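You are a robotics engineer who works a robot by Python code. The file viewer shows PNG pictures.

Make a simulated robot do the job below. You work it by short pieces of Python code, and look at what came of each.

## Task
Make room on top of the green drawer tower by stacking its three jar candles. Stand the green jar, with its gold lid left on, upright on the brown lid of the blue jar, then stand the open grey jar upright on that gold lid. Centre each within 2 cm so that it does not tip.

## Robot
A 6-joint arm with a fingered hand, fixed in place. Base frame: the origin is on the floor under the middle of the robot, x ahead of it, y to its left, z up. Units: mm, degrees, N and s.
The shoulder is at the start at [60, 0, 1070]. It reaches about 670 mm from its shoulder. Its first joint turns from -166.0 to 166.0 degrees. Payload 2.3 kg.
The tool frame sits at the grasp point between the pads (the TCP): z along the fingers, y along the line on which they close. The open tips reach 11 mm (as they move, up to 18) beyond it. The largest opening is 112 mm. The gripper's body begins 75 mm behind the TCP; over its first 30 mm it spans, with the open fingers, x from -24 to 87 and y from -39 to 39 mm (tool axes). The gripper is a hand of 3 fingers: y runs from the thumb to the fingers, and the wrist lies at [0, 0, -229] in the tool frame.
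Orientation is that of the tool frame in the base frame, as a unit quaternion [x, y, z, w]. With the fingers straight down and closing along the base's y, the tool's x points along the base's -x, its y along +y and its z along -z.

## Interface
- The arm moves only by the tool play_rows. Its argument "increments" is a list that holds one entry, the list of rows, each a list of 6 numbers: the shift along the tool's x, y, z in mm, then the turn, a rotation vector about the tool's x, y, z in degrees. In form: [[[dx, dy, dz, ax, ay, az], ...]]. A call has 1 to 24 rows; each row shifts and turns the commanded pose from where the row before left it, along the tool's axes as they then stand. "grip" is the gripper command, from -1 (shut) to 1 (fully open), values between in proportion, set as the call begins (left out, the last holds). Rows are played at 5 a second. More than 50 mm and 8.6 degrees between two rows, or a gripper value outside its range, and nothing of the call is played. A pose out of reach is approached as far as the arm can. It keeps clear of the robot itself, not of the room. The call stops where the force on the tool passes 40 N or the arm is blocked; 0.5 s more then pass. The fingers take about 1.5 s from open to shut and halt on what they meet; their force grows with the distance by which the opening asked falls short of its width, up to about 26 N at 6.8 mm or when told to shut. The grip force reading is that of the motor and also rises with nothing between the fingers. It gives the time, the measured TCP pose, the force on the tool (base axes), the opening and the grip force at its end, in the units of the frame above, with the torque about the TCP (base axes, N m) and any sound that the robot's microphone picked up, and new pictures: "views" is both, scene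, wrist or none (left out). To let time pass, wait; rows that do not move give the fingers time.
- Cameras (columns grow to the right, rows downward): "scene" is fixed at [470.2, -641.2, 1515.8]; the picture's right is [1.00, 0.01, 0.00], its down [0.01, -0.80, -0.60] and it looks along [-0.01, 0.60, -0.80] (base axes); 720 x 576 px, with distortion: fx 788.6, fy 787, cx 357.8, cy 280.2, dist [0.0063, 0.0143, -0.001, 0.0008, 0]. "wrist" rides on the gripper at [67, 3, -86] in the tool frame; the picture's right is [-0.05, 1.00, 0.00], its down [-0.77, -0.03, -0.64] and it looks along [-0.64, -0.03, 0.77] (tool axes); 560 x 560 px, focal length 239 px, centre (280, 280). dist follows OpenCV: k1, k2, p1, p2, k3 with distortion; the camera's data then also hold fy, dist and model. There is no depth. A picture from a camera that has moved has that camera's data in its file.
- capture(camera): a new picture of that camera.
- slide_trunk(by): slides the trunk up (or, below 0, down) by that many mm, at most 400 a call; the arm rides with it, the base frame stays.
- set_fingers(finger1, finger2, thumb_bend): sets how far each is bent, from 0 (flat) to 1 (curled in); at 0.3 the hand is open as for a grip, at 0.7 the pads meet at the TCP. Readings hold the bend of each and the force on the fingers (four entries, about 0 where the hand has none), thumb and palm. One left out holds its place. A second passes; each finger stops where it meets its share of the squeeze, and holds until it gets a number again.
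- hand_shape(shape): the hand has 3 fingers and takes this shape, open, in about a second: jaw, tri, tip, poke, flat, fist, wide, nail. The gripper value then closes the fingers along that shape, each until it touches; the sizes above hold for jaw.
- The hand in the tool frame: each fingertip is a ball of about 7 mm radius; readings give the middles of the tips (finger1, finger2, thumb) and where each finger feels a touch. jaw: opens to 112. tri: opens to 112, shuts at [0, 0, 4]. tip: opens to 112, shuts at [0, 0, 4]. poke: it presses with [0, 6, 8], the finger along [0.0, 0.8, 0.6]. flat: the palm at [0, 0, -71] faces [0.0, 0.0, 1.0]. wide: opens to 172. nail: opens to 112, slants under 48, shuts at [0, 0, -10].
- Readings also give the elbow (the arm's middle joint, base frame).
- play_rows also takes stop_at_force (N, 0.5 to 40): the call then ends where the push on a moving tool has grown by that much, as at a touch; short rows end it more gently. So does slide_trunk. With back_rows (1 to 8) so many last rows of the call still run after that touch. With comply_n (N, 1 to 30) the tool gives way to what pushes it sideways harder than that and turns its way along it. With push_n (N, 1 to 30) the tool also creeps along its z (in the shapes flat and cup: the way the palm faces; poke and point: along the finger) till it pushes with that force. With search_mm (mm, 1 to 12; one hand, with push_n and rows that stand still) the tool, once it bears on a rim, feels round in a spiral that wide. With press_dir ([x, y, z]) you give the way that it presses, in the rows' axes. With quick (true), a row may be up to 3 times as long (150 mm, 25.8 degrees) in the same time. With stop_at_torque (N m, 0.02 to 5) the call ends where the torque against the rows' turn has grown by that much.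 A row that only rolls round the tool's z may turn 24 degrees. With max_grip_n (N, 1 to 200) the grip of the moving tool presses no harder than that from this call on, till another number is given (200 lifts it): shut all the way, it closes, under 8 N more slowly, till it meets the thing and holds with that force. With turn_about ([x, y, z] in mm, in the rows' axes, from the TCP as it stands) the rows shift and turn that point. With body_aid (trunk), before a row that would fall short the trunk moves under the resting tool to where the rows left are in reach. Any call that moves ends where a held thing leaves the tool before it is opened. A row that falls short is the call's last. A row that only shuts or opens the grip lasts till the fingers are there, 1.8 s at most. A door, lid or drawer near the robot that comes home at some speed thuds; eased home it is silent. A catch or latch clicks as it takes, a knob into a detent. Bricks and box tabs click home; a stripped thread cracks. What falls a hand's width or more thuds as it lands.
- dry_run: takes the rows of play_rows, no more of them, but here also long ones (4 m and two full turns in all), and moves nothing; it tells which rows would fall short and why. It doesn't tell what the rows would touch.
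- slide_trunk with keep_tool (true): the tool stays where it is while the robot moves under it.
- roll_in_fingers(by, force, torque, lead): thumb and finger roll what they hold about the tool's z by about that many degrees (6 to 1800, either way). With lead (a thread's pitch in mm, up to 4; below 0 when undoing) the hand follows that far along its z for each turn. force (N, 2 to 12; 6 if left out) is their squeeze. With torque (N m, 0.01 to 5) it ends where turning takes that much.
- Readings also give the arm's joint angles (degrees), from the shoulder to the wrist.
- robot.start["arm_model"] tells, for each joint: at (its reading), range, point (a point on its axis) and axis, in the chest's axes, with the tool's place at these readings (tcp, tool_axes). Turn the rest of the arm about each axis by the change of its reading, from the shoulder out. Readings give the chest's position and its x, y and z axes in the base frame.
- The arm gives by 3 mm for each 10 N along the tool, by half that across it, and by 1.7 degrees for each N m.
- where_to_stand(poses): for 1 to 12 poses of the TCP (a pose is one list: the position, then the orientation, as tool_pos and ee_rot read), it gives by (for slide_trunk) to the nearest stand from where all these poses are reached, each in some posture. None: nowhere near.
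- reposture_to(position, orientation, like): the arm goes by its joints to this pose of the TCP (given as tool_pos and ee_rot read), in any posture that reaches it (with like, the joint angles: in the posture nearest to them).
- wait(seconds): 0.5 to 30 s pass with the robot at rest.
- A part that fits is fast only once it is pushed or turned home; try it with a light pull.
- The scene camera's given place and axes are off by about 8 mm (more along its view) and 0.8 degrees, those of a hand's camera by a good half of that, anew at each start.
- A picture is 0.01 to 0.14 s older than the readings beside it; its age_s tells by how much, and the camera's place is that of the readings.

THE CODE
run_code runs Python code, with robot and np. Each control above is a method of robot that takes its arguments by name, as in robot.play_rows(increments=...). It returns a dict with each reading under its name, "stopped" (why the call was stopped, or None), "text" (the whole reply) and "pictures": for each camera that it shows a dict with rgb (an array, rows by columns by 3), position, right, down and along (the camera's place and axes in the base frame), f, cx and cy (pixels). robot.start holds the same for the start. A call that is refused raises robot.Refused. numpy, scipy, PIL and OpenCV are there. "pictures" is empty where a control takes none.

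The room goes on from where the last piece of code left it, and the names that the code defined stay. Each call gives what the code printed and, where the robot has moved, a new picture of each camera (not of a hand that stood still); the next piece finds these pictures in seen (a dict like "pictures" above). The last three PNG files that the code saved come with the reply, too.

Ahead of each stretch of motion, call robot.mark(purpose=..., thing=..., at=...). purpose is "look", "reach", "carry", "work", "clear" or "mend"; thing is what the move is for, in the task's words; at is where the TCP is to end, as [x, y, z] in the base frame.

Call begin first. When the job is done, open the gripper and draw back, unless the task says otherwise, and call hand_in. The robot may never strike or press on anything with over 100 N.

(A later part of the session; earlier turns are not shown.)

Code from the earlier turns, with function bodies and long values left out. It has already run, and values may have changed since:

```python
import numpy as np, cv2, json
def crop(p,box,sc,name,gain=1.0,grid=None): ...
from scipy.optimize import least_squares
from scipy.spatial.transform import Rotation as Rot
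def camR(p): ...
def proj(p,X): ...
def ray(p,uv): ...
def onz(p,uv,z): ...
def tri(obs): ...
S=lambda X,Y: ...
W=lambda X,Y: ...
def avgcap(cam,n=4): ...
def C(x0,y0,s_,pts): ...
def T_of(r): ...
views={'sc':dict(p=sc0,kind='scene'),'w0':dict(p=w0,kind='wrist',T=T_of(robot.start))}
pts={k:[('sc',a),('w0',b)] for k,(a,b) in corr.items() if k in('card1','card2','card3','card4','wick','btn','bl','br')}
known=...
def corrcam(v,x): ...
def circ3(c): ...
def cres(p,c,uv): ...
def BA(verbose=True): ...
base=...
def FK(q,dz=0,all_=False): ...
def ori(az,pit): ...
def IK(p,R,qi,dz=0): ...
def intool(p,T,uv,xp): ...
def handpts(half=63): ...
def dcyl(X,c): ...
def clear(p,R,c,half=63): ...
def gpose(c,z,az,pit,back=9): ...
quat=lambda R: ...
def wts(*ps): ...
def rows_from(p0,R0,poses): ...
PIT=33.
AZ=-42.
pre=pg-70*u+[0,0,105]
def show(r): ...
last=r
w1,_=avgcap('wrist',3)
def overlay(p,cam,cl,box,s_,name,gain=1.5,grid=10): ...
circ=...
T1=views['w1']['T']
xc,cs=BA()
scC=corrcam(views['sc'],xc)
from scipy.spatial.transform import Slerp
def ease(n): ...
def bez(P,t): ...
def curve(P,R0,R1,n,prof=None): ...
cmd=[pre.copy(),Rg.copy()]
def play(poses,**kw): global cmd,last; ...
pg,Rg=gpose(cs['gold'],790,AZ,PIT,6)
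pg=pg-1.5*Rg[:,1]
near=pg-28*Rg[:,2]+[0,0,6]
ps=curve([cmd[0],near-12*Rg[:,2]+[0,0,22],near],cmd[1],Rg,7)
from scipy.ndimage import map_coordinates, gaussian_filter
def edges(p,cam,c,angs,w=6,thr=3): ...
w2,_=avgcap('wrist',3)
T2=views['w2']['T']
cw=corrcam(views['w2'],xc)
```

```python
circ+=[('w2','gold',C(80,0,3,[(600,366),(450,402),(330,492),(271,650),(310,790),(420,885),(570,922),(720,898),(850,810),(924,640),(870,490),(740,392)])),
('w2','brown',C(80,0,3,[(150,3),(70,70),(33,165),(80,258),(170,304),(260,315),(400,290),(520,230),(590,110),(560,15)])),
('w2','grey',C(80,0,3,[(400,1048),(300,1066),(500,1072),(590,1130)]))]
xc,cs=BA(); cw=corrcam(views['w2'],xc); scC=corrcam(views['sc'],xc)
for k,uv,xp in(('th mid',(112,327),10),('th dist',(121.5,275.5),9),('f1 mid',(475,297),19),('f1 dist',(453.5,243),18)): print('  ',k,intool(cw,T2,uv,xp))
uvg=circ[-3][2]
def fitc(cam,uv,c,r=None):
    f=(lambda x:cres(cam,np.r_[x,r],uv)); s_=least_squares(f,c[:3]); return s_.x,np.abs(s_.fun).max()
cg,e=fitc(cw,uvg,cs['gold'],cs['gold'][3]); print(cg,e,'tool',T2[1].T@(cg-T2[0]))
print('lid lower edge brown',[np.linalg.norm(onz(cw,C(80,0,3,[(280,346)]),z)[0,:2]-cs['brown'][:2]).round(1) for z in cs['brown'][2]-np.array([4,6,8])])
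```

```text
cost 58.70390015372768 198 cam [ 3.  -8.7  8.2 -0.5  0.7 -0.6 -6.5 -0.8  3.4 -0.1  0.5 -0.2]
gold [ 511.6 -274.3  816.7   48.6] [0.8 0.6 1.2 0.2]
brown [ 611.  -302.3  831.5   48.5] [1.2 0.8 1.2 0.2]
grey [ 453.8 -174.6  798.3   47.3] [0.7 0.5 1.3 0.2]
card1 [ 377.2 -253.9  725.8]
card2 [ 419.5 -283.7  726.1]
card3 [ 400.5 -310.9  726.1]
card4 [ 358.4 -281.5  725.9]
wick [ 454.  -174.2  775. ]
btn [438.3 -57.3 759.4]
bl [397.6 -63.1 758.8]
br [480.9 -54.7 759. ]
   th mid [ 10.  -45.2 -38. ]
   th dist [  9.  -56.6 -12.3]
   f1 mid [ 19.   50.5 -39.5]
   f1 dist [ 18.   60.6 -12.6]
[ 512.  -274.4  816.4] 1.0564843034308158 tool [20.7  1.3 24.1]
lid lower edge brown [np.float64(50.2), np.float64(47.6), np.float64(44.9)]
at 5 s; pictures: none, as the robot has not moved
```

```python
off=cmd[0]-T2[0]
pg,Rg=gpose([511.8,-274.4],787,AZ,PIT,6); pg=pg-2.2*Rg[:,1]; print(pg,off,clear(pg,Rg,cs['grey']))
ps=curve([cmd[0],pg+off],cmd[1],Rg,5)
r=play(ps)
if not r['stopped'] and np.linalg.norm(r['wrist_force'])<3:
    Tg=T_of(r)
    r=play([tuple(cmd)],grip=-1); print(r['text'])
```

```text
[ 508.8 -268.8  787. ] [-0.4 -0.6 -0.9] [12.2 18.8  7.8]
stopped None
clock 6.8
tool_pos [508.7, -269.2, 786.9]
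wrist_force [0.3, 0.4, 1.0]
moment [-0.01, -0.05, 0.0]
width 112.0
finger_force 0.0
finger forces [0.0, 0.0, 0.0, 0.0, 0.0, 0.0]
fingertips [[10.1, 61.7, 5.2], [-10.0, 61.8, 5.4], [0.0, -63.4, 3.2]]
joint angles [24.6, 76.4, 0.0, 81.3, 36.1, -42.0, 89.4]
chest position [-0.5, 0.4, 1069.7]
az -42.2 pit 33.0 roll 0.3
cmd [ 508.4 -269.3  786.1]
stopped None
clock 8.9
tool_pos [508.7, -268.9, 786.6]
wrist_force [1.1, 0.3, 0.8]
moment [-0.04, 0.02, -0.03]
width 84.9
finger_force 25.7
finger forces [12.9, 12.9, 0.0, 0.0, 26.3, 0.0]
fingertips [[9.7, 48.0, 5.3], [-9.7, 50.2, 4.9], [0.0, -48.6, 4.0]]
joint angles [24.6, 76.4, 0.0, 81.3, 36.3, -42.0, 89.3]
chest position [-0.3, 0.5, 1069.7]
az -42.3 pit 32.9 roll 0.4
cmd [ 508.4 -269.3  786.1]
clock: 8.9
tool_pos: [508.7, -268.9, 786.6]
ee_rot: [0.821, -0.314, 0.445, 0.174]
wrist_force: [1.1, 0.3, 0.8]
mean force: [-0.05, 0.09, 0.14]
moment: [-0.04, 0.02, -0.03]
width: 84.9
finger_force: 25.7
shape: jaw
bend: [0.4, 0.39, 0.41]
finger forces: [12.9, 12.9, 0.0, 0.0, 26.3, 0.0]
fingertips: [[9.7, 48.0, 5.3], [-9.7, 50.2, 4.9], [0.0, -48.6, 4.0]]
touch: [[10.4, 45.7, 5.0], [-9.3, 46.1, 4.9], [0.4, -44.7, 4.4]]
joint angles: [24.6, 76.4, 0.0, 81.3, 36.3, -42.0, 89.3]
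elbow: [265.6, -95.5, 1094.9]
joints allow a turn about the tool's z of: [80.0, -260.0]
trunk travel left (down, up): [-425.0, 165.0]
chest position: [-0.3, 0.5, 1069.7]
chest axes: [[1.0, 0.0001, 0.0], [-0.0001, 1.0, -0.0006], [0.0, 0.0006, 1.0]]
at 9 s; pictures: scene, wrist
```

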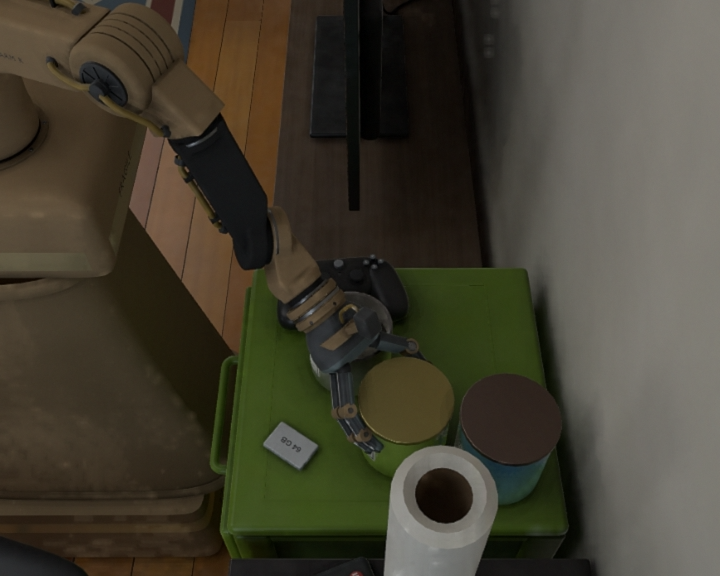

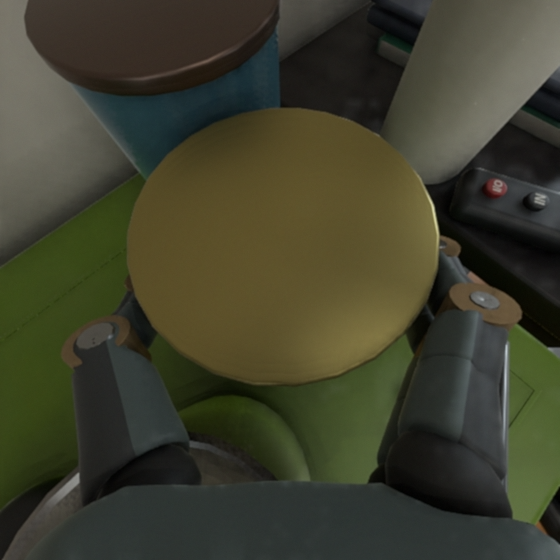

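```python
w3,_=avgcap('wrist',2); views['w3']=dict(p=w3,kind='wrist',T=T_of(last)); T3=views['w3']['T']; cw3=corrcam(views['w3'],xc)
c3=cs['gold'].copy()
for w_ in(10,4):
    e3=edges(w3,cw3,c3,np.arange(0,360,8),w_); x_=least_squares(lambda x:cres(cw3,np.r_[x,c3[3]],e3),c3[:3],loss='soft_l1').x; c3[:3]=x_
print('lid at grip',c3,len(e3),'tool',T3[1].T@(c3[:3]-T3[0]))
overlay(w3,cw3,[c3,cs['brown']],(0,0,560,420),2,'a.png',grid=40)
robot.mark(purpose='carry',thing='green jar',at=[606.,-298.,898.])
p0=cmd[0].copy(); d=(cs['brown'][:2]-cs['gold'][:2]); d=np.r_[d/np.linalg.norm(d),0]
top=p0+[0,0,134]-3*d
ps=curve([p0,p0+[0,0,30]-6*d,top-2*d-[0,0,30],top],cmd[1],Rg,10)
r=play(ps+[ps[-1]]*2); print(r['text'])
```

```text
lid at grip [ 511.6 -272.8  816.3   48.6] 45 tool [ 27.6   1.2 -12.1]
stopped None
clock 11.7
tool_pos [505.0, -268.7, 920.1]
wrist_force [-0.2, 0.5, -4.0]
moment [0.03, -0.02, 0.0]
width 84.6
finger_force 25.9
finger forces [13.1, 12.9, 0.0, 0.0, 25.9, 0.0]
fingertips [[9.7, 48.0, 5.3], [-9.7, 50.2, 4.9], [0.0, -48.6, 4.0]]
joint angles [24.9, 47.5, 0.0, 98.3, 42.4, -29.8, 74.8]
chest position [-0.0, 0.2, 1069.7]
az -42.2 pit 33.1 roll 0.4
cmd [ 505.5 -268.5  920.1]
clock: 11.7
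tool_pos: [505.0, -268.7, 920.1]
ee_rot: [0.821, -0.313, 0.444, 0.173]
wrist_force: [-0.2, 0.5, -4.0]
mean force: [0.14, -0.04, -4.72]
moment: [0.03, -0.02, 0.0]
width: 84.6
finger_force: 25.9
shape: jaw
bend: [0.4, 0.39, 0.41]
finger forces: [13.1, 12.9, 0.0, 0.0, 25.9, 0.0]
fingertips: [[9.7, 48.0, 5.3], [-9.7, 50.2, 4.9], [0.0, -48.6, 4.0]]
touch: [[9.9, 44.9, 5.5], [-9.3, 46.5, 5.4], [-0.2, -43.4, 4.2]]
joint angles: [24.9, 47.5, 0.0, 98.3, 42.4, -29.8, 74.8]
elbow: [230.3, -79.9, 1201.0]
joints allow a turn about the tool's z of: [90.0, -240.0]
trunk travel left (down, up): [-425.0, 165.0]
chest position: [-0.0, 0.2, 1069.7]
chest axes: [[1.0, 0.0, -0.0003], [0.0, 1.0, -0.0003], [0.0003, 0.0003, 1.0]]
at 12 s; pictures: scene, wrist, a.png
```

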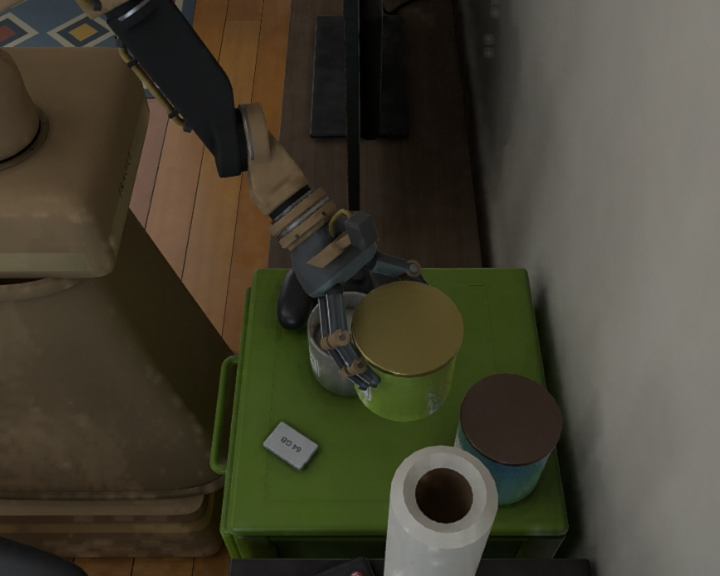

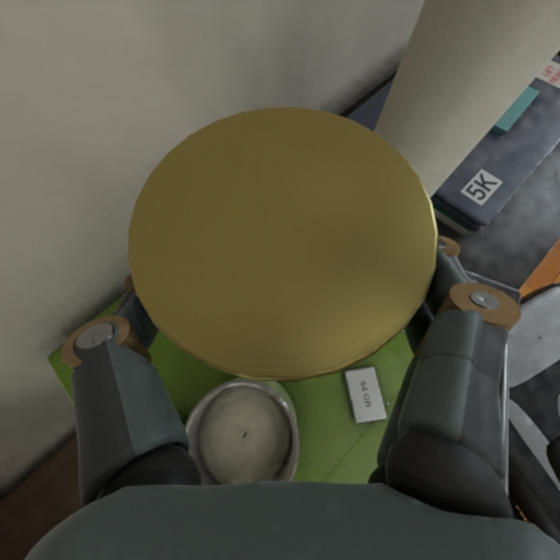

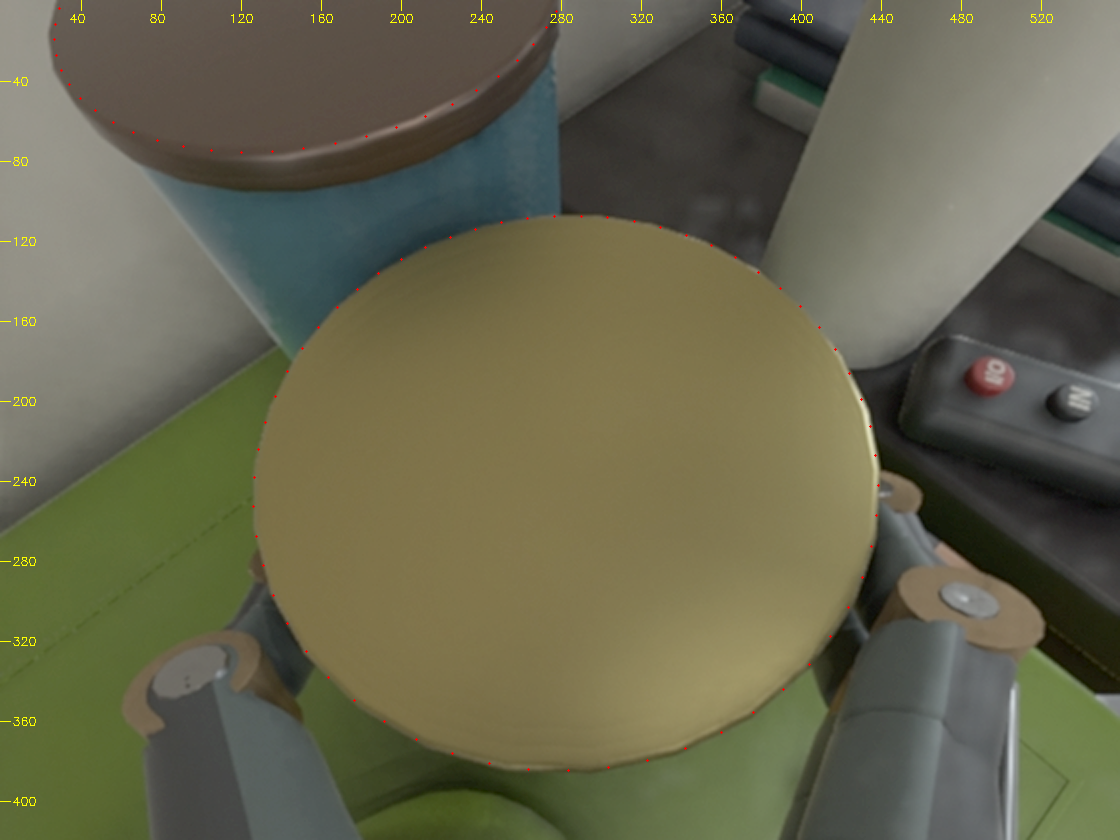

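```python
def fit5(cam,uv,c):
    def f(x):
        Rr=Rot.from_rotvec([np.radians(x[3]),np.radians(x[4]),0]).as_matrix()
        p=dict(cam); p['position']=Rr.T@(cam['position']-x[:3])
        for k in('right','down','along'): p[k]=Rr.T@cam[k]
        return cres(p,np.array([0,0,0,c[3]]),uv)
    s_=least_squares(f,np.r_[c[:3],0,0],loss='soft_l1'); return s_.x,np.sqrt(np.mean(s_.fun**2))
w4,_=avgcap('wrist',2); v4=dict(p=w4,kind='wrist',T=T_of(last)); T4=v4['T']; cw4=corrcam(v4,xc)
c4=np.r_[T4[0]+T4[1]@(T3[1].T@(c3[:3]-T3[0])),c3[3]]
for w_ in(10,4):
    e4=edges(w4,cw4,c4,np.arange(0,360,8),w_); c4[:3]=least_squares(lambda x:cres(cw4,np.r_[x,c4[3]],e4),c4[:3],loss='soft_l1').x
print(c4,'tool',T4[1].T@(c4[:3]-T4[0])); print(fit5(cw3,e3,c3),fit5(cw4,e4,c4))
sc4,_=avgcap('scene',3)
overlay(sc4,scC,[c4,c4-[0,0,96.5,3],cs['brown']],(320,260,580,520),4,'a.png',grid=20)
lid_t=T4[1].T@(c4[:3]-T4[0])
Rb=ori(-38,PIT); Rb_meas=Rb@(cmd[1].T@T4[1])
Hg=96.5
pb=np.r_[cs['brown'][:2],cs['brown'][2]+Hg]-Rb_meas@lid_t+(cmd[0]-T4[0]); print('set pose',pb)
over=pb+[0,0,12]
p0=cmd[0].copy()
ps=curve([p0,p0+(over-p0)*[.5,.5,0]+[0,0,2],over+[-8,3,9],over],cmd[1],Rb,10)
q=np.array(last['joint angles'])
for p,R in ps+[(pb-[0,0,3],Rb)]:
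    q,e=IK(p,R,q); print(p,q,round(e,1))
print(robot.dry_run(increments=[rows_from(*cmd,ps+[(pb-[0,0,5],Rb)])])['text'])
```

```text
[ 508.  -274.3  949.2   48.6] tool [ 27.6   2.3 -10.8]
(array([ 511.9, -272.6,  816.4,   -0.3,    0.6]), np.float64(0.6859487652227896)) (array([ 508.2, -274.5,  949.4,    0.4,    0.4]), np.float64(0.888501841056184))
set pose [ 608.  -296.7  899. ]
[ 508.  -269.2  920.2] [ 24.8  48.4   0.   96.4  43.2 -28.9  73.6] 0.0
[ 515.4 -271.2  920.5] [ 24.7  49.6   0.   93.4  44.6 -27.2  70.9] 0.0
[ 527.  -274.4  920.7] [ 24.6  51.7   0.   88.7  47.4 -24.6  66.2] 0.0
[ 541.5 -278.3  920.8] [ 24.5  54.6   0.   82.2  52.6 -21.4  58.6] 0.0
[ 557.6 -282.6  920.5] [ 24.4  58.2   0.   74.4  61.7 -18.   47. ] 0.0
[ 573.7 -286.9  919.6] [ 24.3  62.4   0.   65.3  76.8 -15.3  29.6] 0.0
[ 588.1 -290.8  918. ] [ 24.2  67.2   0.   55.6  98.2 -14.2   6.9] 0.0
[ 599.3 -294.   915.5] [ 24.2  72.    0.   46.  119.4 -15.2 -14.5] 0.0
[ 606.1 -296.   912.6] [ 24.2  76.1   0.   38.1 133.1 -17.3 -27.7] 0.0
[ 608.  -296.7  911. ] [ 24.2  77.7   0.   35.1 137.2 -18.3 -31.5] 0.0
[ 608.  -296.7  896. ] [ 24.2  80.8   0.   32.8 135.2 -17.7 -29.7] 0.0
every row is in reach
fingertips at the last pose, as now bent (base frame): [[585.0, -341.0, 900.0], [576.0, -335.0, 883.0], [640.0, -260.0, 892.0]]
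at 12 s; pictures: scene, wrist, a.png
```

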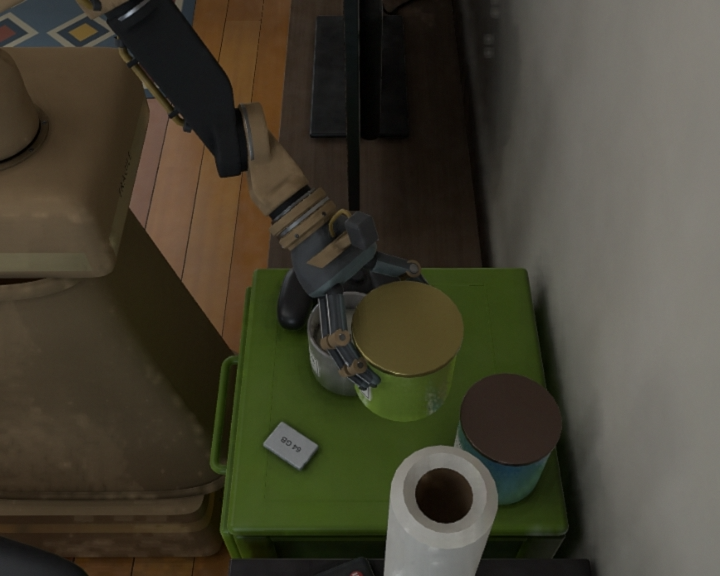

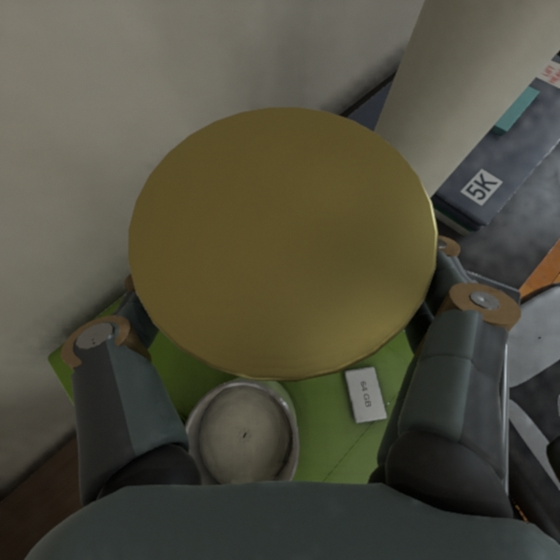

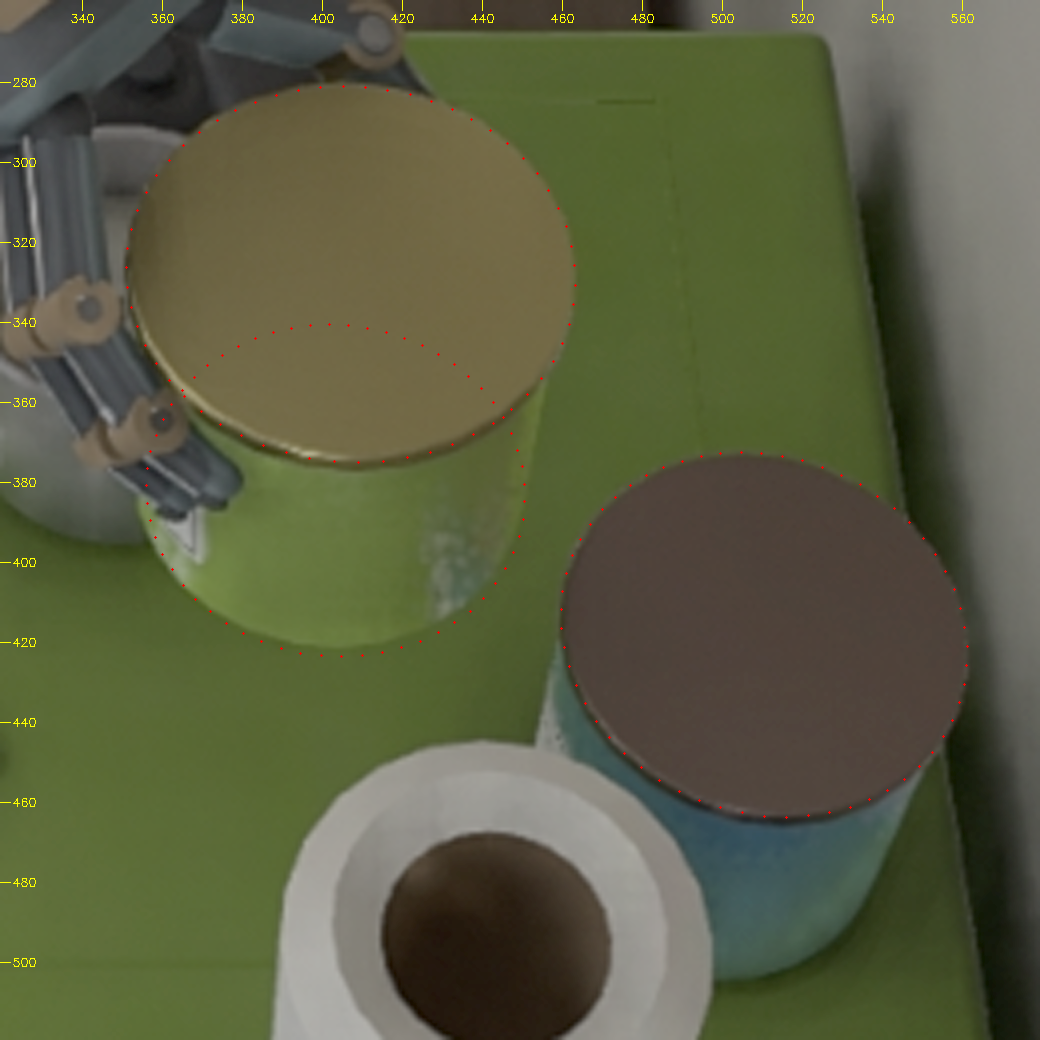

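```python
Rb=ori(-38,PIT-1.1); Rb_meas=Rb@(cmd[1].T@T4[1])
pb=np.r_[cs['brown'][:2],cs['brown'][2]+Hg]-Rb_meas@lid_t+(cmd[0]-T4[0]); print('set pose',pb)
over=pb+[0,0,11]
p0=cmd[0].copy()
ps=curve([p0,p0+(over-p0)*[.5,.5,0]+[0,0,2],over+[-8,3,9],over],cmd[1],Rb,12)
r=play(ps+[ps[-1]]*2)
```

```text
set pose [ 608.5 -297.   898.9]
stopped None
clock 14.5
tool_pos [607.8, -297.2, 910.9]
wrist_force [-0.4, 0.0, -4.0]
moment [0.01, -0.01, 0.0]
width 84.5
finger_force 26.4
finger forces [13.0, 12.9, 0.0, 0.0, 25.9, 0.1]
fingertips [[9.7, 48.0, 5.3], [-9.7, 50.2, 4.9], [0.0, -48.6, 4.0]]
joint angles [24.2, 76.6, 0.0, 38.4, 126.5, -16.3, -21.6]
chest position [0.6, 0.1, 1069.3]
az -38.4 pit 32.0 roll 0.1
cmd [ 608.5 -297.   909.9]
at 15 s; pictures: scene, wrist
```

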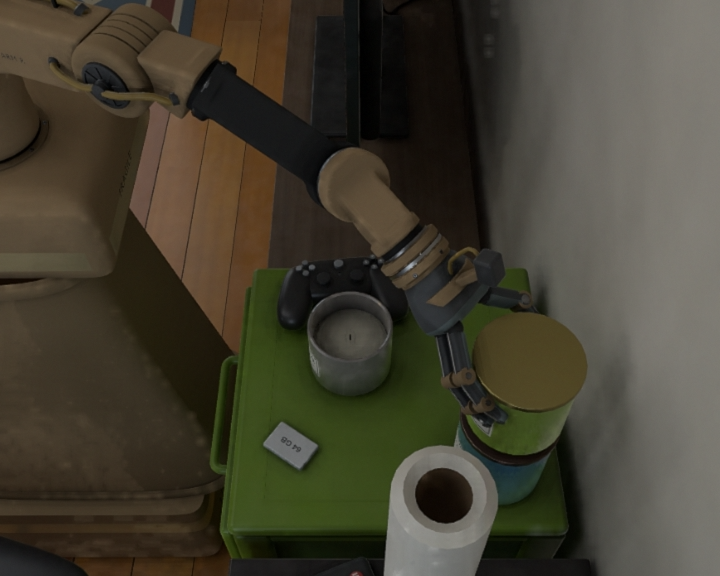

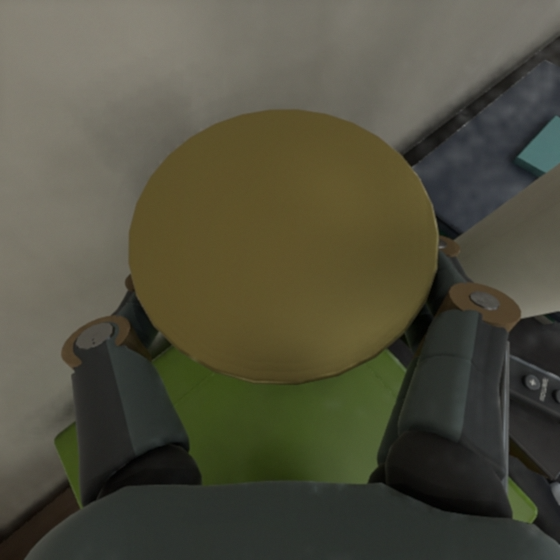

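```python
T5=T_of(last); sc5,_=avgcap('scene',3); w5,_=avgcap('wrist',2); cw5=corrcam(dict(p=w5,kind='wrist',T=T5),xc)
c5=np.r_[T5[0]+T5[1]@lid_t,c3[3]]
for w_ in(8,4):
    e5=edges(w5,cw5,c5,np.arange(0,360,8),w_); c5[:3]=least_squares(lambda x:cres(cw5,np.r_[x,c5[3]],e5),c5[:3],loss='soft_l1').x
print('wrist',c5,fit5(cw5,e5,c5))
es=edges(sc5,scC,c5,np.arange(0,360,8),3); print('scene',least_squares(lambda x:cres(scC,np.r_[x,c5[2:]],es),c5[:2],loss='soft_l1').x)
overlay(sc5,scC,[c5,c5-[0,0,96.5,3],cs['brown']],(420,280,620,520),5,'a.png',grid=20)
```

```text
wrist [ 611.7 -301.5  939.4   48.6] (array([ 611.7, -301.5,  939.3,   -0.1,   -0.2]), np.float64(0.7888533499971987))
scene [ 611.8 -302.1]
at 15 s; pictures: a.png
```

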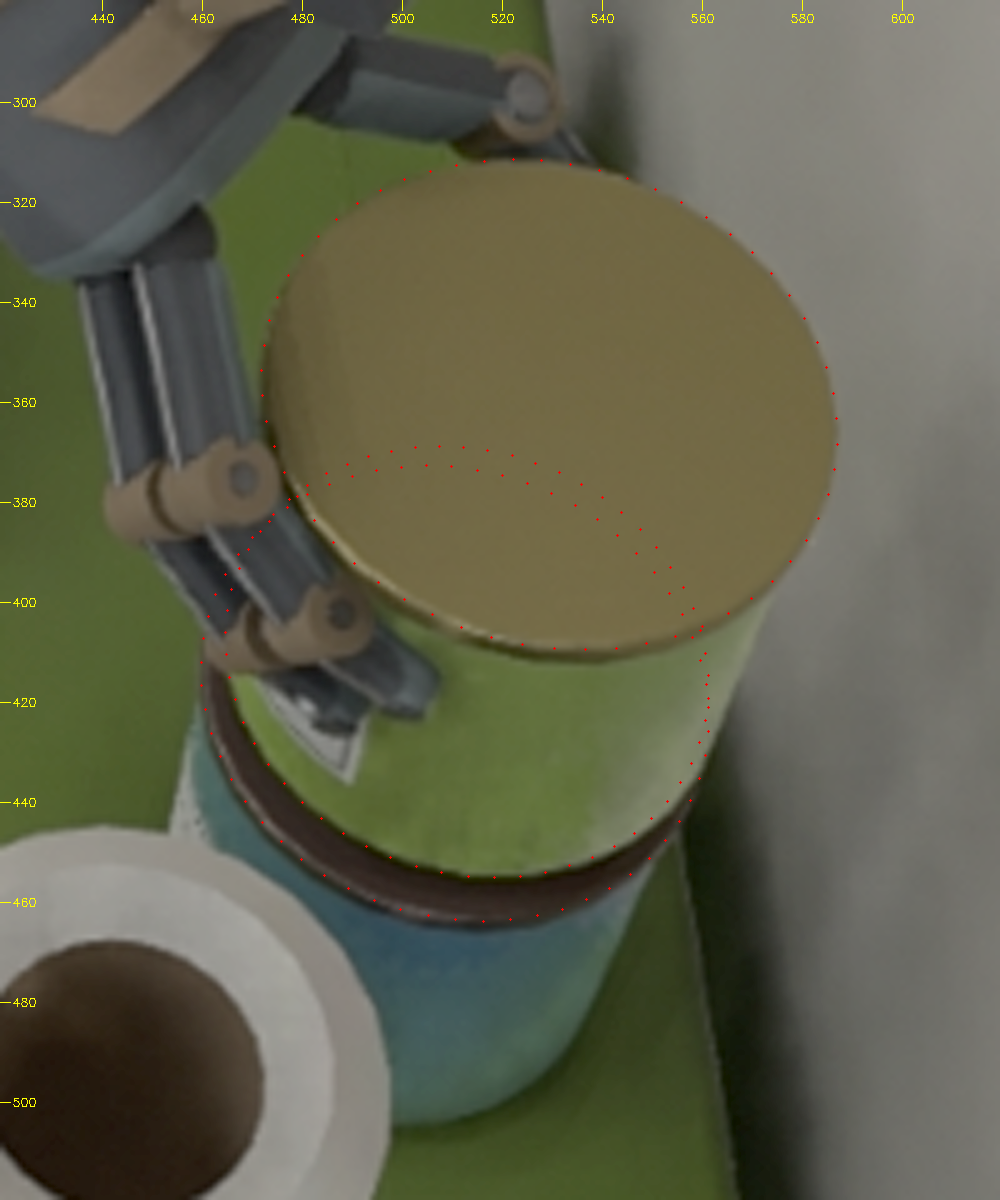

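```python
p0=cmd[0].copy()
ps=[(p0+np.array([-.6,-.4,0])*min(1,dz/8)-[0,0,dz],cmd[1]) for dz in(3,6,8,9.5,11,12,13,14,15)]
r=play(ps,stop_at_force=4); print(r['text'])
```

```text
STOPPED clock: 16.9
tool_pos: [607.9, -296.1, 899.6]
ee_rot: [0.826, -0.285, 0.459, 0.16]
wrist_force: [0.2, 0.1, -2.3]
moment: [-0.02, 0.09, 0.02]
width: 84.5
finger_force: 25.7
shape: jaw
bend: [0.4, 0.39, 0.41]
finger forces: [13.0, 12.9, 0.0, 0.0, 25.9, 0.0]
fingertips: [[9.7, 48.0, 5.3], [-9.7, 50.2, 4.9], [0.0, -48.6, 4.0]]
touch: [[10.4, 45.5, 4.8], [-9.1, 45.6, 4.8], [-0.5, -43.5, 4.1]]
joint angles: [24.2, 78.5, 0.0, 37.7, 121.8, -15.6, -17.3]
elbow: [268.8, -92.2, 1087.8]
joints allow a turn about the tool's z of: [190.0, -150.0]
trunk travel left (down, up): [-425.0, 165.0]
chest position: [0.2, 0.3, 1069.3]
chest axes: [[1.0, 0.0, -0.0003], [0.0, 1.0, -0.0003], [0.0003, 0.0003, 1.0]]
stopped in row 9: the force on the tool changed by as much as was asked; the commanded pose now lies on the row's line, as far along as the tool got
stopped stopped in row 9: the force on the tool changed by as much as was asked; the commanded pose now lies on the row's line, as far along as the tool got
clock 16.9
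tool_pos [607.9, -296.1, 899.6]
wrist_force [0.2, 0.1, -2.3]
moment [-0.02, 0.09, 0.02]
width 84.5
finger_force 25.7
finger forces [13.0, 12.9, 0.0, 0.0, 25.9, 0.0]
fingertips [[9.7, 48.0, 5.3], [-9.7, 50.2, 4.9], [0.0, -48.6, 4.0]]
joint angles [24.2, 78.5, 0.0, 37.7, 121.8, -15.6, -17.3]
chest position [0.2, 0.3, 1069.3]
az -38.3 pit 31.8 roll 0.2
cmd [ 607.9 -296.1  899.6]
clock: 16.9
tool_pos: [607.9, -296.1, 899.6]
ee_rot: [0.826, -0.285, 0.459, 0.16]
wrist_force: [0.2, 0.1, -2.3]
moment: [-0.02, 0.09, 0.02]
width: 84.5
finger_force: 25.7
shape: jaw
bend: [0.4, 0.39, 0.41]
finger forces: [13.0, 12.9, 0.0, 0.0, 25.9, 0.0]
fingertips: [[9.7, 48.0, 5.3], [-9.7, 50.2, 4.9], [0.0, -48.6, 4.0]]
touch: [[10.4, 45.5, 4.8], [-9.1, 45.6, 4.8], [-0.5, -43.5, 4.1]]
joint angles: [24.2, 78.5, 0.0, 37.7, 121.8, -15.6, -17.3]
elbow: [268.8, -92.2, 1087.8]
joints allow a turn about the tool's z of: [190.0, -150.0]
trunk travel left (down, up): [-425.0, 165.0]
chest position: [0.2, 0.3, 1069.3]
chest axes: [[1.0, 0.0, -0.0003], [0.0, 1.0, -0.0003], [0.0003, 0.0003, 1.0]]
stopped in row 9: the force on the tool changed by as much as was asked; the commanded pose now lies on the row's line, as far along as the tool got
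at 17 s; pictures: scene, wrist
```

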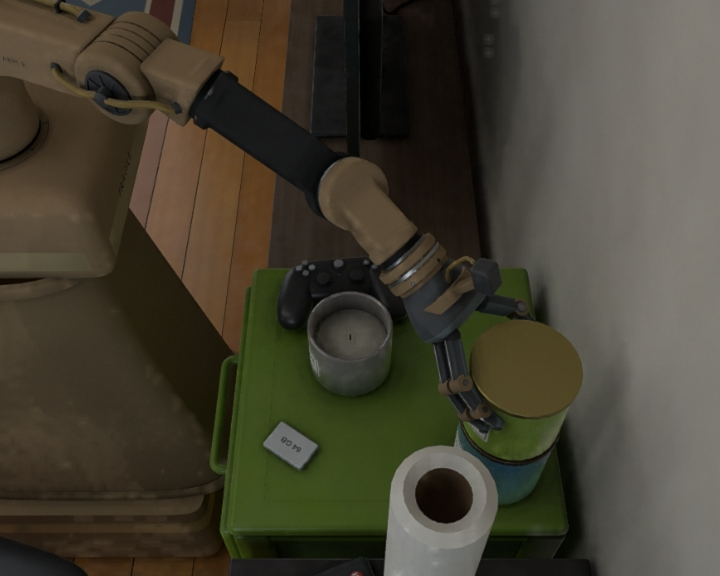

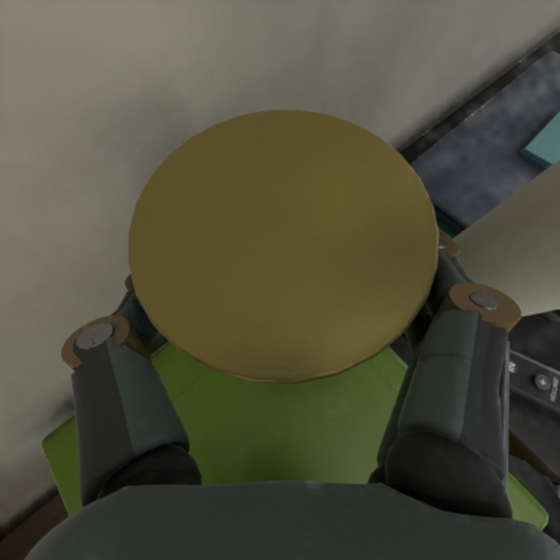

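```python
ytop=cs['grey'][2]; print(cs)
def plan_grey(az,pit,azs=-35):
    py,Ry=gpose(cs['grey'],771,az,pit,5); py=py-2*Ry[:,1]
    uy=np.array([np.cos(np.radians(az)),np.sin(np.radians(az)),0])
    neary=py-24*uy+[0,0,34]
    ub=cmd[1][:,2]*[1,1,0]; ub/=np.linalg.norm(ub)
    p0=cmd[0]; a=p0-45*ub
    n=16; e=ease(n)
    ps=curve([p0,p0-130*ub,neary-32*uy+[0,0,75],neary],cmd[1],Ry,n)
    sl=Slerp([0,1],Rot.from_matrix([cmd[1],Ry])); w=np.clip((e-.15)/.8,0,1); w=w*w*(3-2*w)
    ps=[(p,sl(t).as_matrix()) for (p,_),t in zip(ps,w)]
    pset,Rs=gpose(cs['brown'],928.5+51,azs,pit,5)
    return ps,py,Ry,pset,Rs
for az,pit in((-42,24),(-48,22),(-55,22),(-48,26)):
    ps,py,Ry,pset,Rs=plan_grey(az,pit)
    seq=ps+[(py,Ry),(py+[0,0,110],Ry),(np.r_[(py+pset)[:2]/2,pset[2]+20],Rs),(pset+[0,0,12],Rs),(pset,Rs)]
    q=np.array(last['joint angles']); out=[]
    for p,R in seq: q,e=IK(p,R,q); out.append(q)
    print(az,pit,'grasp',out[-5],'wrist',FK(out[-5],0,True)[2][5],'over',out[-2]); print('   ',robot.dry_run(increments=[rows_from(*cmd,seq)])['text'].split('\n')[0])
# controller places
for nm,a,b in(('left handle tip',C(265,245,7,[(165,560)])[0],W(745,340)),('right handle tip',C(265,245,7,[(930,480)])[0],W(815,610))):
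    print(nm,tri([(scC,a),(corrcam(views['w0'],xc),b)]))
```

```text
{'gold': array([ 511.6, -274.3,  816.7,   48.6]), 'brown': array([ 611. , -302.3,  831.5,   48.5]), 'grey': array([ 453.8, -174.6,  798.3,   47.3])}
-42 24 grasp [  7.3  80.9   0.  104.8  57.7 -84.1 117.7] wrist [296.1 -29.9 864.1] over [ 25.5  61.5   0.   55.3  75.7 -10.5  23.6]
    every row is in reach
-48 22 grasp [  2.8  83.    0.   99.5  68.3 -82.8 115.7] wrist [310.  -11.9 856.7] over [ 25.4  61.4   0.   57.7  55.6 -13.   45.1]
    every row is in reach
-55 22 grasp [ -0.8  83.7   0.   93.2  79.1 -78.4 109.4] wrist [330.9   4.4 856.7] over [ 25.4  61.4   0.   57.7  55.6 -13.   45.1]
    every row is in reach
-48 26 grasp [  3.8  79.5   0.  101.7  65.3 -76.6 112.5] wrist [314.3 -16.7 871.3] over [ 25.6  61.9   0.   52.5 104.5 -10.   -5.5]
    every row is in reach
left handle tip (array([ 381.2, -134.3,  741.9]), [array([ 1.4, -1.2]), array([-0.8, -1. ])])
right handle tip (array([ 510.4, -113.3,  732. ]), [array([ 0.2, -0.2]), array([-0.1, -0.1])])
at 17 s; pictures: scene, wrist
```

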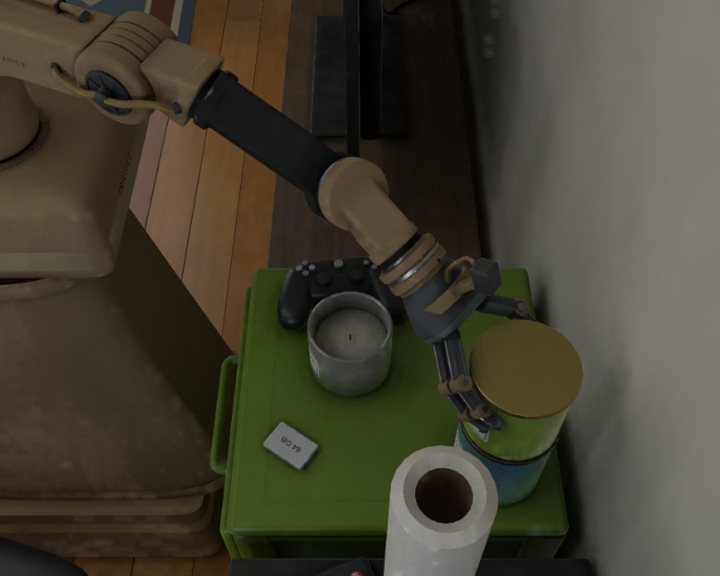

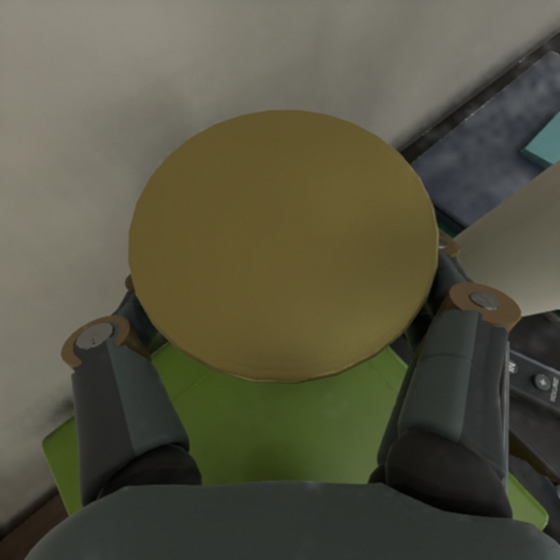

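```python
robot.mark(purpose='clear',thing='green jar',at=[float(v) for v in cmd[0]])
r=play([tuple(cmd)],grip=1)
T6=T_of(last); sc6,_=avgcap('scene',2); w6,_=avgcap('wrist',2); cw6=corrcam(dict(p=w6,kind='wrist',T=T6),xc)
c6=np.r_[T6[0]+T6[1]@lid_t,c3[3]]
for w_ in(8,4):
    e6=edges(w6,cw6,c6,np.arange(0,360,8),w_); c6[:3]=least_squares(lambda x:cres(cw6,np.r_[x,c6[3]],e6),c6[:3],loss='soft_l1').x
print('wrist',c6,fit5(cw6,e6,c6),T6[1].T@(c6[:3]-T6[0]))
es=edges(sc6,scC,c6,np.arange(0,360,8),3); print('scene',least_squares(lambda x:cres(scC,np.r_[x,c6[2:]],es),c6[:2],loss='soft_l1').x)
ps,py,Ry,pset,Rs=plan_grey(-44,23)
for p,R in ps: print(p,clear(p,R,c6),clear(p,R,cs['grey']))
```

```text
stopped None
clock 18.2
tool_pos [607.9, -296.6, 899.6]
wrist_force [-0.2, 0.9, 0.9]
moment [0.0, -0.01, 0.05]
width 112.1
finger_force 0.1
finger forces [0.1, 0.0, 0.0, 0.0, 0.0, 0.1]
fingertips [[10.7, 63.0, 4.7], [-10.2, 62.3, 5.3], [0.2, -64.7, 4.3]]
joint angles [24.3, 78.9, 0.0, 37.2, 122.7, -15.5, -18.2]
chest position [-0.9, 0.5, 1070.1]
az -37.9 pit 31.8 roll -0.0
cmd [ 607.9 -296.1  899.6]
wrist [ 612.3 -301.7  927.7   48.6] (array([ 612.4, -301.9,  927.9,    0.5,    0.5]), np.float64(0.7710706912609133)) [27.3  1.4 -9.2]
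scene [ 610.7 -302.2]
[ 605.8 -294.4  899.6] [ 8.1  2.6 31.6] [154.3 144.5 130.8]
[ 599.5 -289.5  899.6] [10.7  6.  35. ] [150.6 140.8 129.7]
[ 589.4 -281.4  899.4] [14.7  9.3 42.8] [144.6 134.9 128.7]
[ 575.7 -270.4  898.9] [23.3 16.9 56.4] [136.8 127.1 123. ]
[ 559.2 -257.   897.9] [37.1 30.2 75.1] [127.4 117.6 117.6]
[ 540.5 -241.6  896.1] [55.5 49.  97.9] [116.3 106.  114.2]
[ 520.3 -224.9  893.2] [ 77.   72.  123.8] [104.2  92.9 109.8]
[ 499.6 -207.5  888.8] [100.3  97.3 151.2] [ 91.3  79.5 103.4]
[ 479.2 -190.3  882.5] [123.9 123.2 178.7] [79.9 68.6 95. ]
[ 460.4 -174.2  873.4] [146.3 147.7 204.5] [69.2 58.5 87.3]
[ 444.6 -160.7  861. ] [165.3 168.5 226.2] [57.3 46.9 83. ]
[ 434.2 -152.   844.8] [177.9 182.1 240.3] [43.6 34.  78.7]
[ 430.8 -149.4  828. ] [181.7 186.5 244.7] [30.3 22.4 71.9]
[ 431.9 -150.6  815.1] [180.1 185.1 243.2] [21.3 15.7 65. ]
[ 433.6 -152.3  807.5] [177.7 182.8 240.8] [17.1 13.8 60.4]
[ 434.3 -153.   805. ] [176.7 181.8 239.8] [16.  13.4 58.8]
at 18 s; pictures: scene, wrist
```

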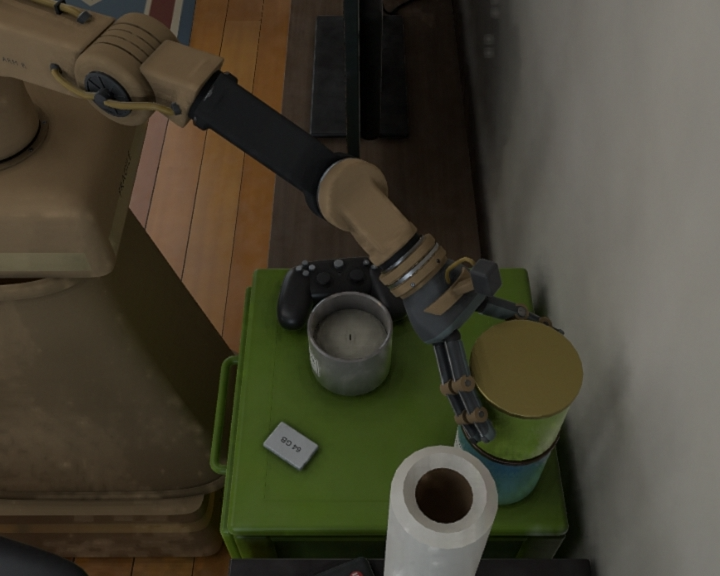

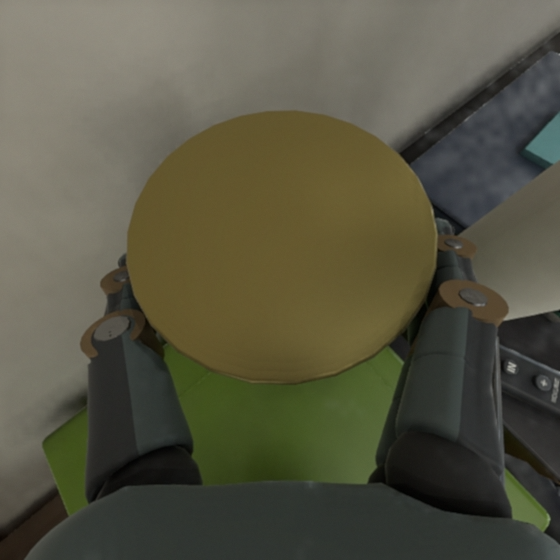

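```python
robot.mark(purpose='reach',thing='grey jar',at=[float(v) for v in py])
r=play(ps)
w7,_=avgcap('wrist',3); T7=T_of(last); v7=dict(p=w7,kind='wrist',T=T7); cw7=corrcam(v7,xc)
overlay(w7,cw7,[cs['grey'],c6,cs['brown']],(0,0,560,420),2,'a.png',grid=40)
```

```text
stopped None
clock 22.3
tool_pos [434.9, -155.3, 805.9]
wrist_force [0.1, 0.9, 0.1]
moment [-0.01, -0.01, -0.01]
width 112.1
finger_force 0.1
finger forces [0.1, 0.1, 0.0, 0.0, 0.0, 0.0]
fingertips [[10.7, 63.0, 4.7], [-10.2, 62.3, 5.3], [-0.3, -63.6, 3.5]]
joint angles [3.0, 72.9, 0.0, 116.7, 64.4, -88.5, 122.8]
chest position [0.3, 0.0, 1068.5]
az -43.7 pit 23.0 roll -0.3
cmd [ 434.3 -153.   805. ]
at 22 s; pictures: scene, wrist, a.png
```

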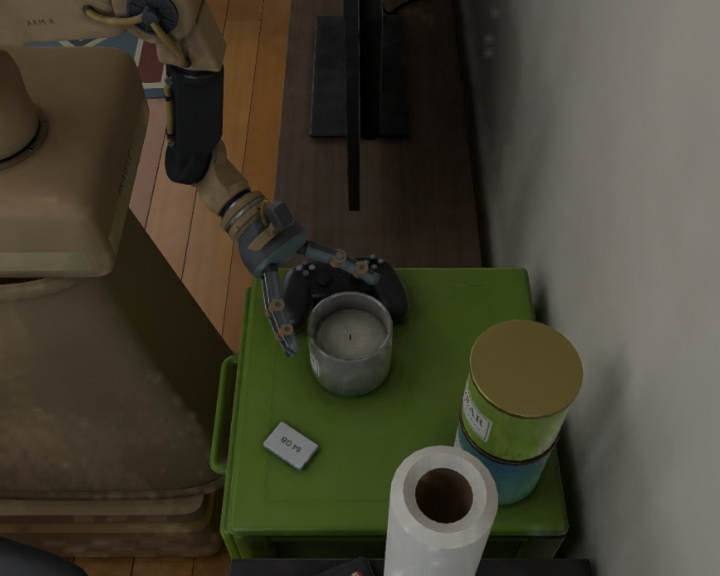

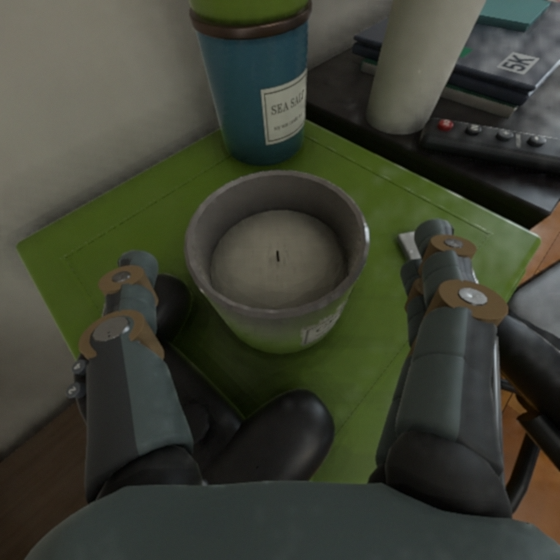

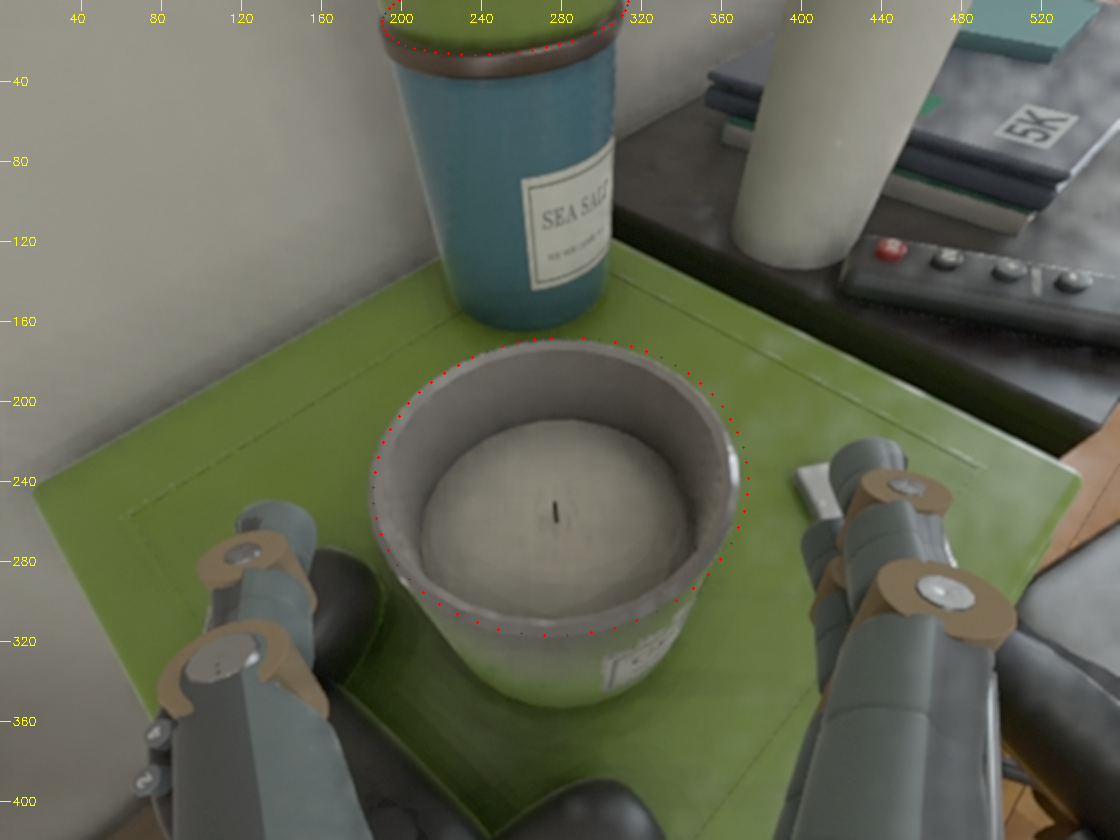

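```python
uv7=C(0,0,2,[(555,339),(460,362),(395,420),(370,490),(400,575),(470,620),(550,637),(640,615),(715,555),(740,475),(712,405),(640,355)])
c7=cs['grey'].copy(); s_=least_squares(lambda x:cres(cw7,np.r_[x,c7[3]],uv7),c7[:3]); c7[:3]=s_.x; print(c7,np.abs(s_.fun).max(),'tool',T7[1].T@(c7[:3]-T7[0]))
print('cam in tool',T7[1].T@(cw7['position']-T7[0]))
for k,uv,xp in(('th mid',(111,328),10),('th dist',(121,276.5),9),('f1 mid',(472.5,296),19.5),('f1 dist',(453,243),18.5)): print('  ',k,intool(cw7,T7,uv,xp))
off=cmd[0]-T7[0]
py,Ry=gpose(c7,771,-44,23,4); py=py-1.0*Ry[:,1]; print(py,off)
ps=curve([cmd[0],py+off-8*Ry[:,2]+[0,0,5],py+off],cmd[1],Ry,6)
for p,R in ps: print(p-off,clear(p-off,R,c7))
```

```text
[ 455.2 -173.9  797.1   47.3] 0.8854490040345396 tool [ 2.6 -0.6 28.8]
cam in tool [ 60.2   4.3 -83.9]
   th mid [ 10.  -45.1 -40.5]
   th dist [  9.  -56.  -15.3]
   f1 mid [ 19.5  48.4 -42. ]
   f1 dist [ 18.5  58.5 -16.3]
[ 453.  -170.4  771. ] [-0.6  2.3 -0.9]
[ 436.1 -156.2  803.5] [12.6 14.5 55.9]
[ 439.2 -158.7  796.9] [11.2 12.  50.8]
[ 443.7 -162.3  788. ] [10.3  8.8 44.8]
[ 448.2 -166.1  779.3] [ 9.5  6.5 38.2]
[ 451.7 -169.1  773.1] [ 7.8  4.4 30.5]
[ 453.  -170.4  771. ] [ 7.1  3.6 27.7]
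at 22 s; pictures: none, as the robot has not moved
```

```python
r=play(ps)
if not r['stopped'] and np.linalg.norm(r['wrist_force'])<3:
    r=play([tuple(cmd)],grip=-1); print(r.get('touch'))
    w8,_=avgcap('wrist',2); T8=T_of(last); cw8=corrcam(dict(p=w8,kind='wrist',T=T8),xc)
    overlay(w8,cw8,[c7],(0,0,560,460),2,'a.png',grid=40)
```

```text
stopped None
clock 23.9
tool_pos [452.0, -172.0, 768.2]
wrist_force [-0.1, 0.4, 0.2]
moment [0.02, 0.01, 0.02]
width 112.1
finger_force 0.1
finger forces [0.1, 0.0, 0.1, 0.0, 0.1, 0.0]
fingertips [[10.7, 63.0, 4.7], [-10.2, 62.3, 5.3], [-0.3, -63.6, 3.5]]
joint angles [6.3, 82.4, 0.0, 102.9, 60.5, -84.6, 118.2]
chest position [0.4, -0.1, 1068.5]
az -43.5 pit 23.0 roll -0.3
cmd [ 452.4 -168.1  770.1]
stopped None
clock 25.6
tool_pos [451.8, -172.0, 768.4]
wrist_force [0.6, 0.4, -0.2]
moment [0.01, 0.0, 0.03]
width 88.7
finger_force 26.4
finger forces [2.1, 0.9, 0.0, 0.0, 3.6, 0.0]
fingertips [[10.2, 49.4, 5.1], [-9.5, 49.1, 5.2], [-0.5, -53.5, 4.2]]
joint angles [6.4, 82.4, 0.0, 103.0, 60.4, -84.6, 118.3]
chest position [0.3, -0.2, 1068.5]
az -43.5 pit 23.1 roll -0.3
cmd [ 452.4 -168.1  770.1]
[[10.3, 43.6, 4.6], [-8.9, 44.2, 5.3], [-0.3, -48.7, -0.7]]
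at 26 s; pictures: scene, wrist, a.png
```

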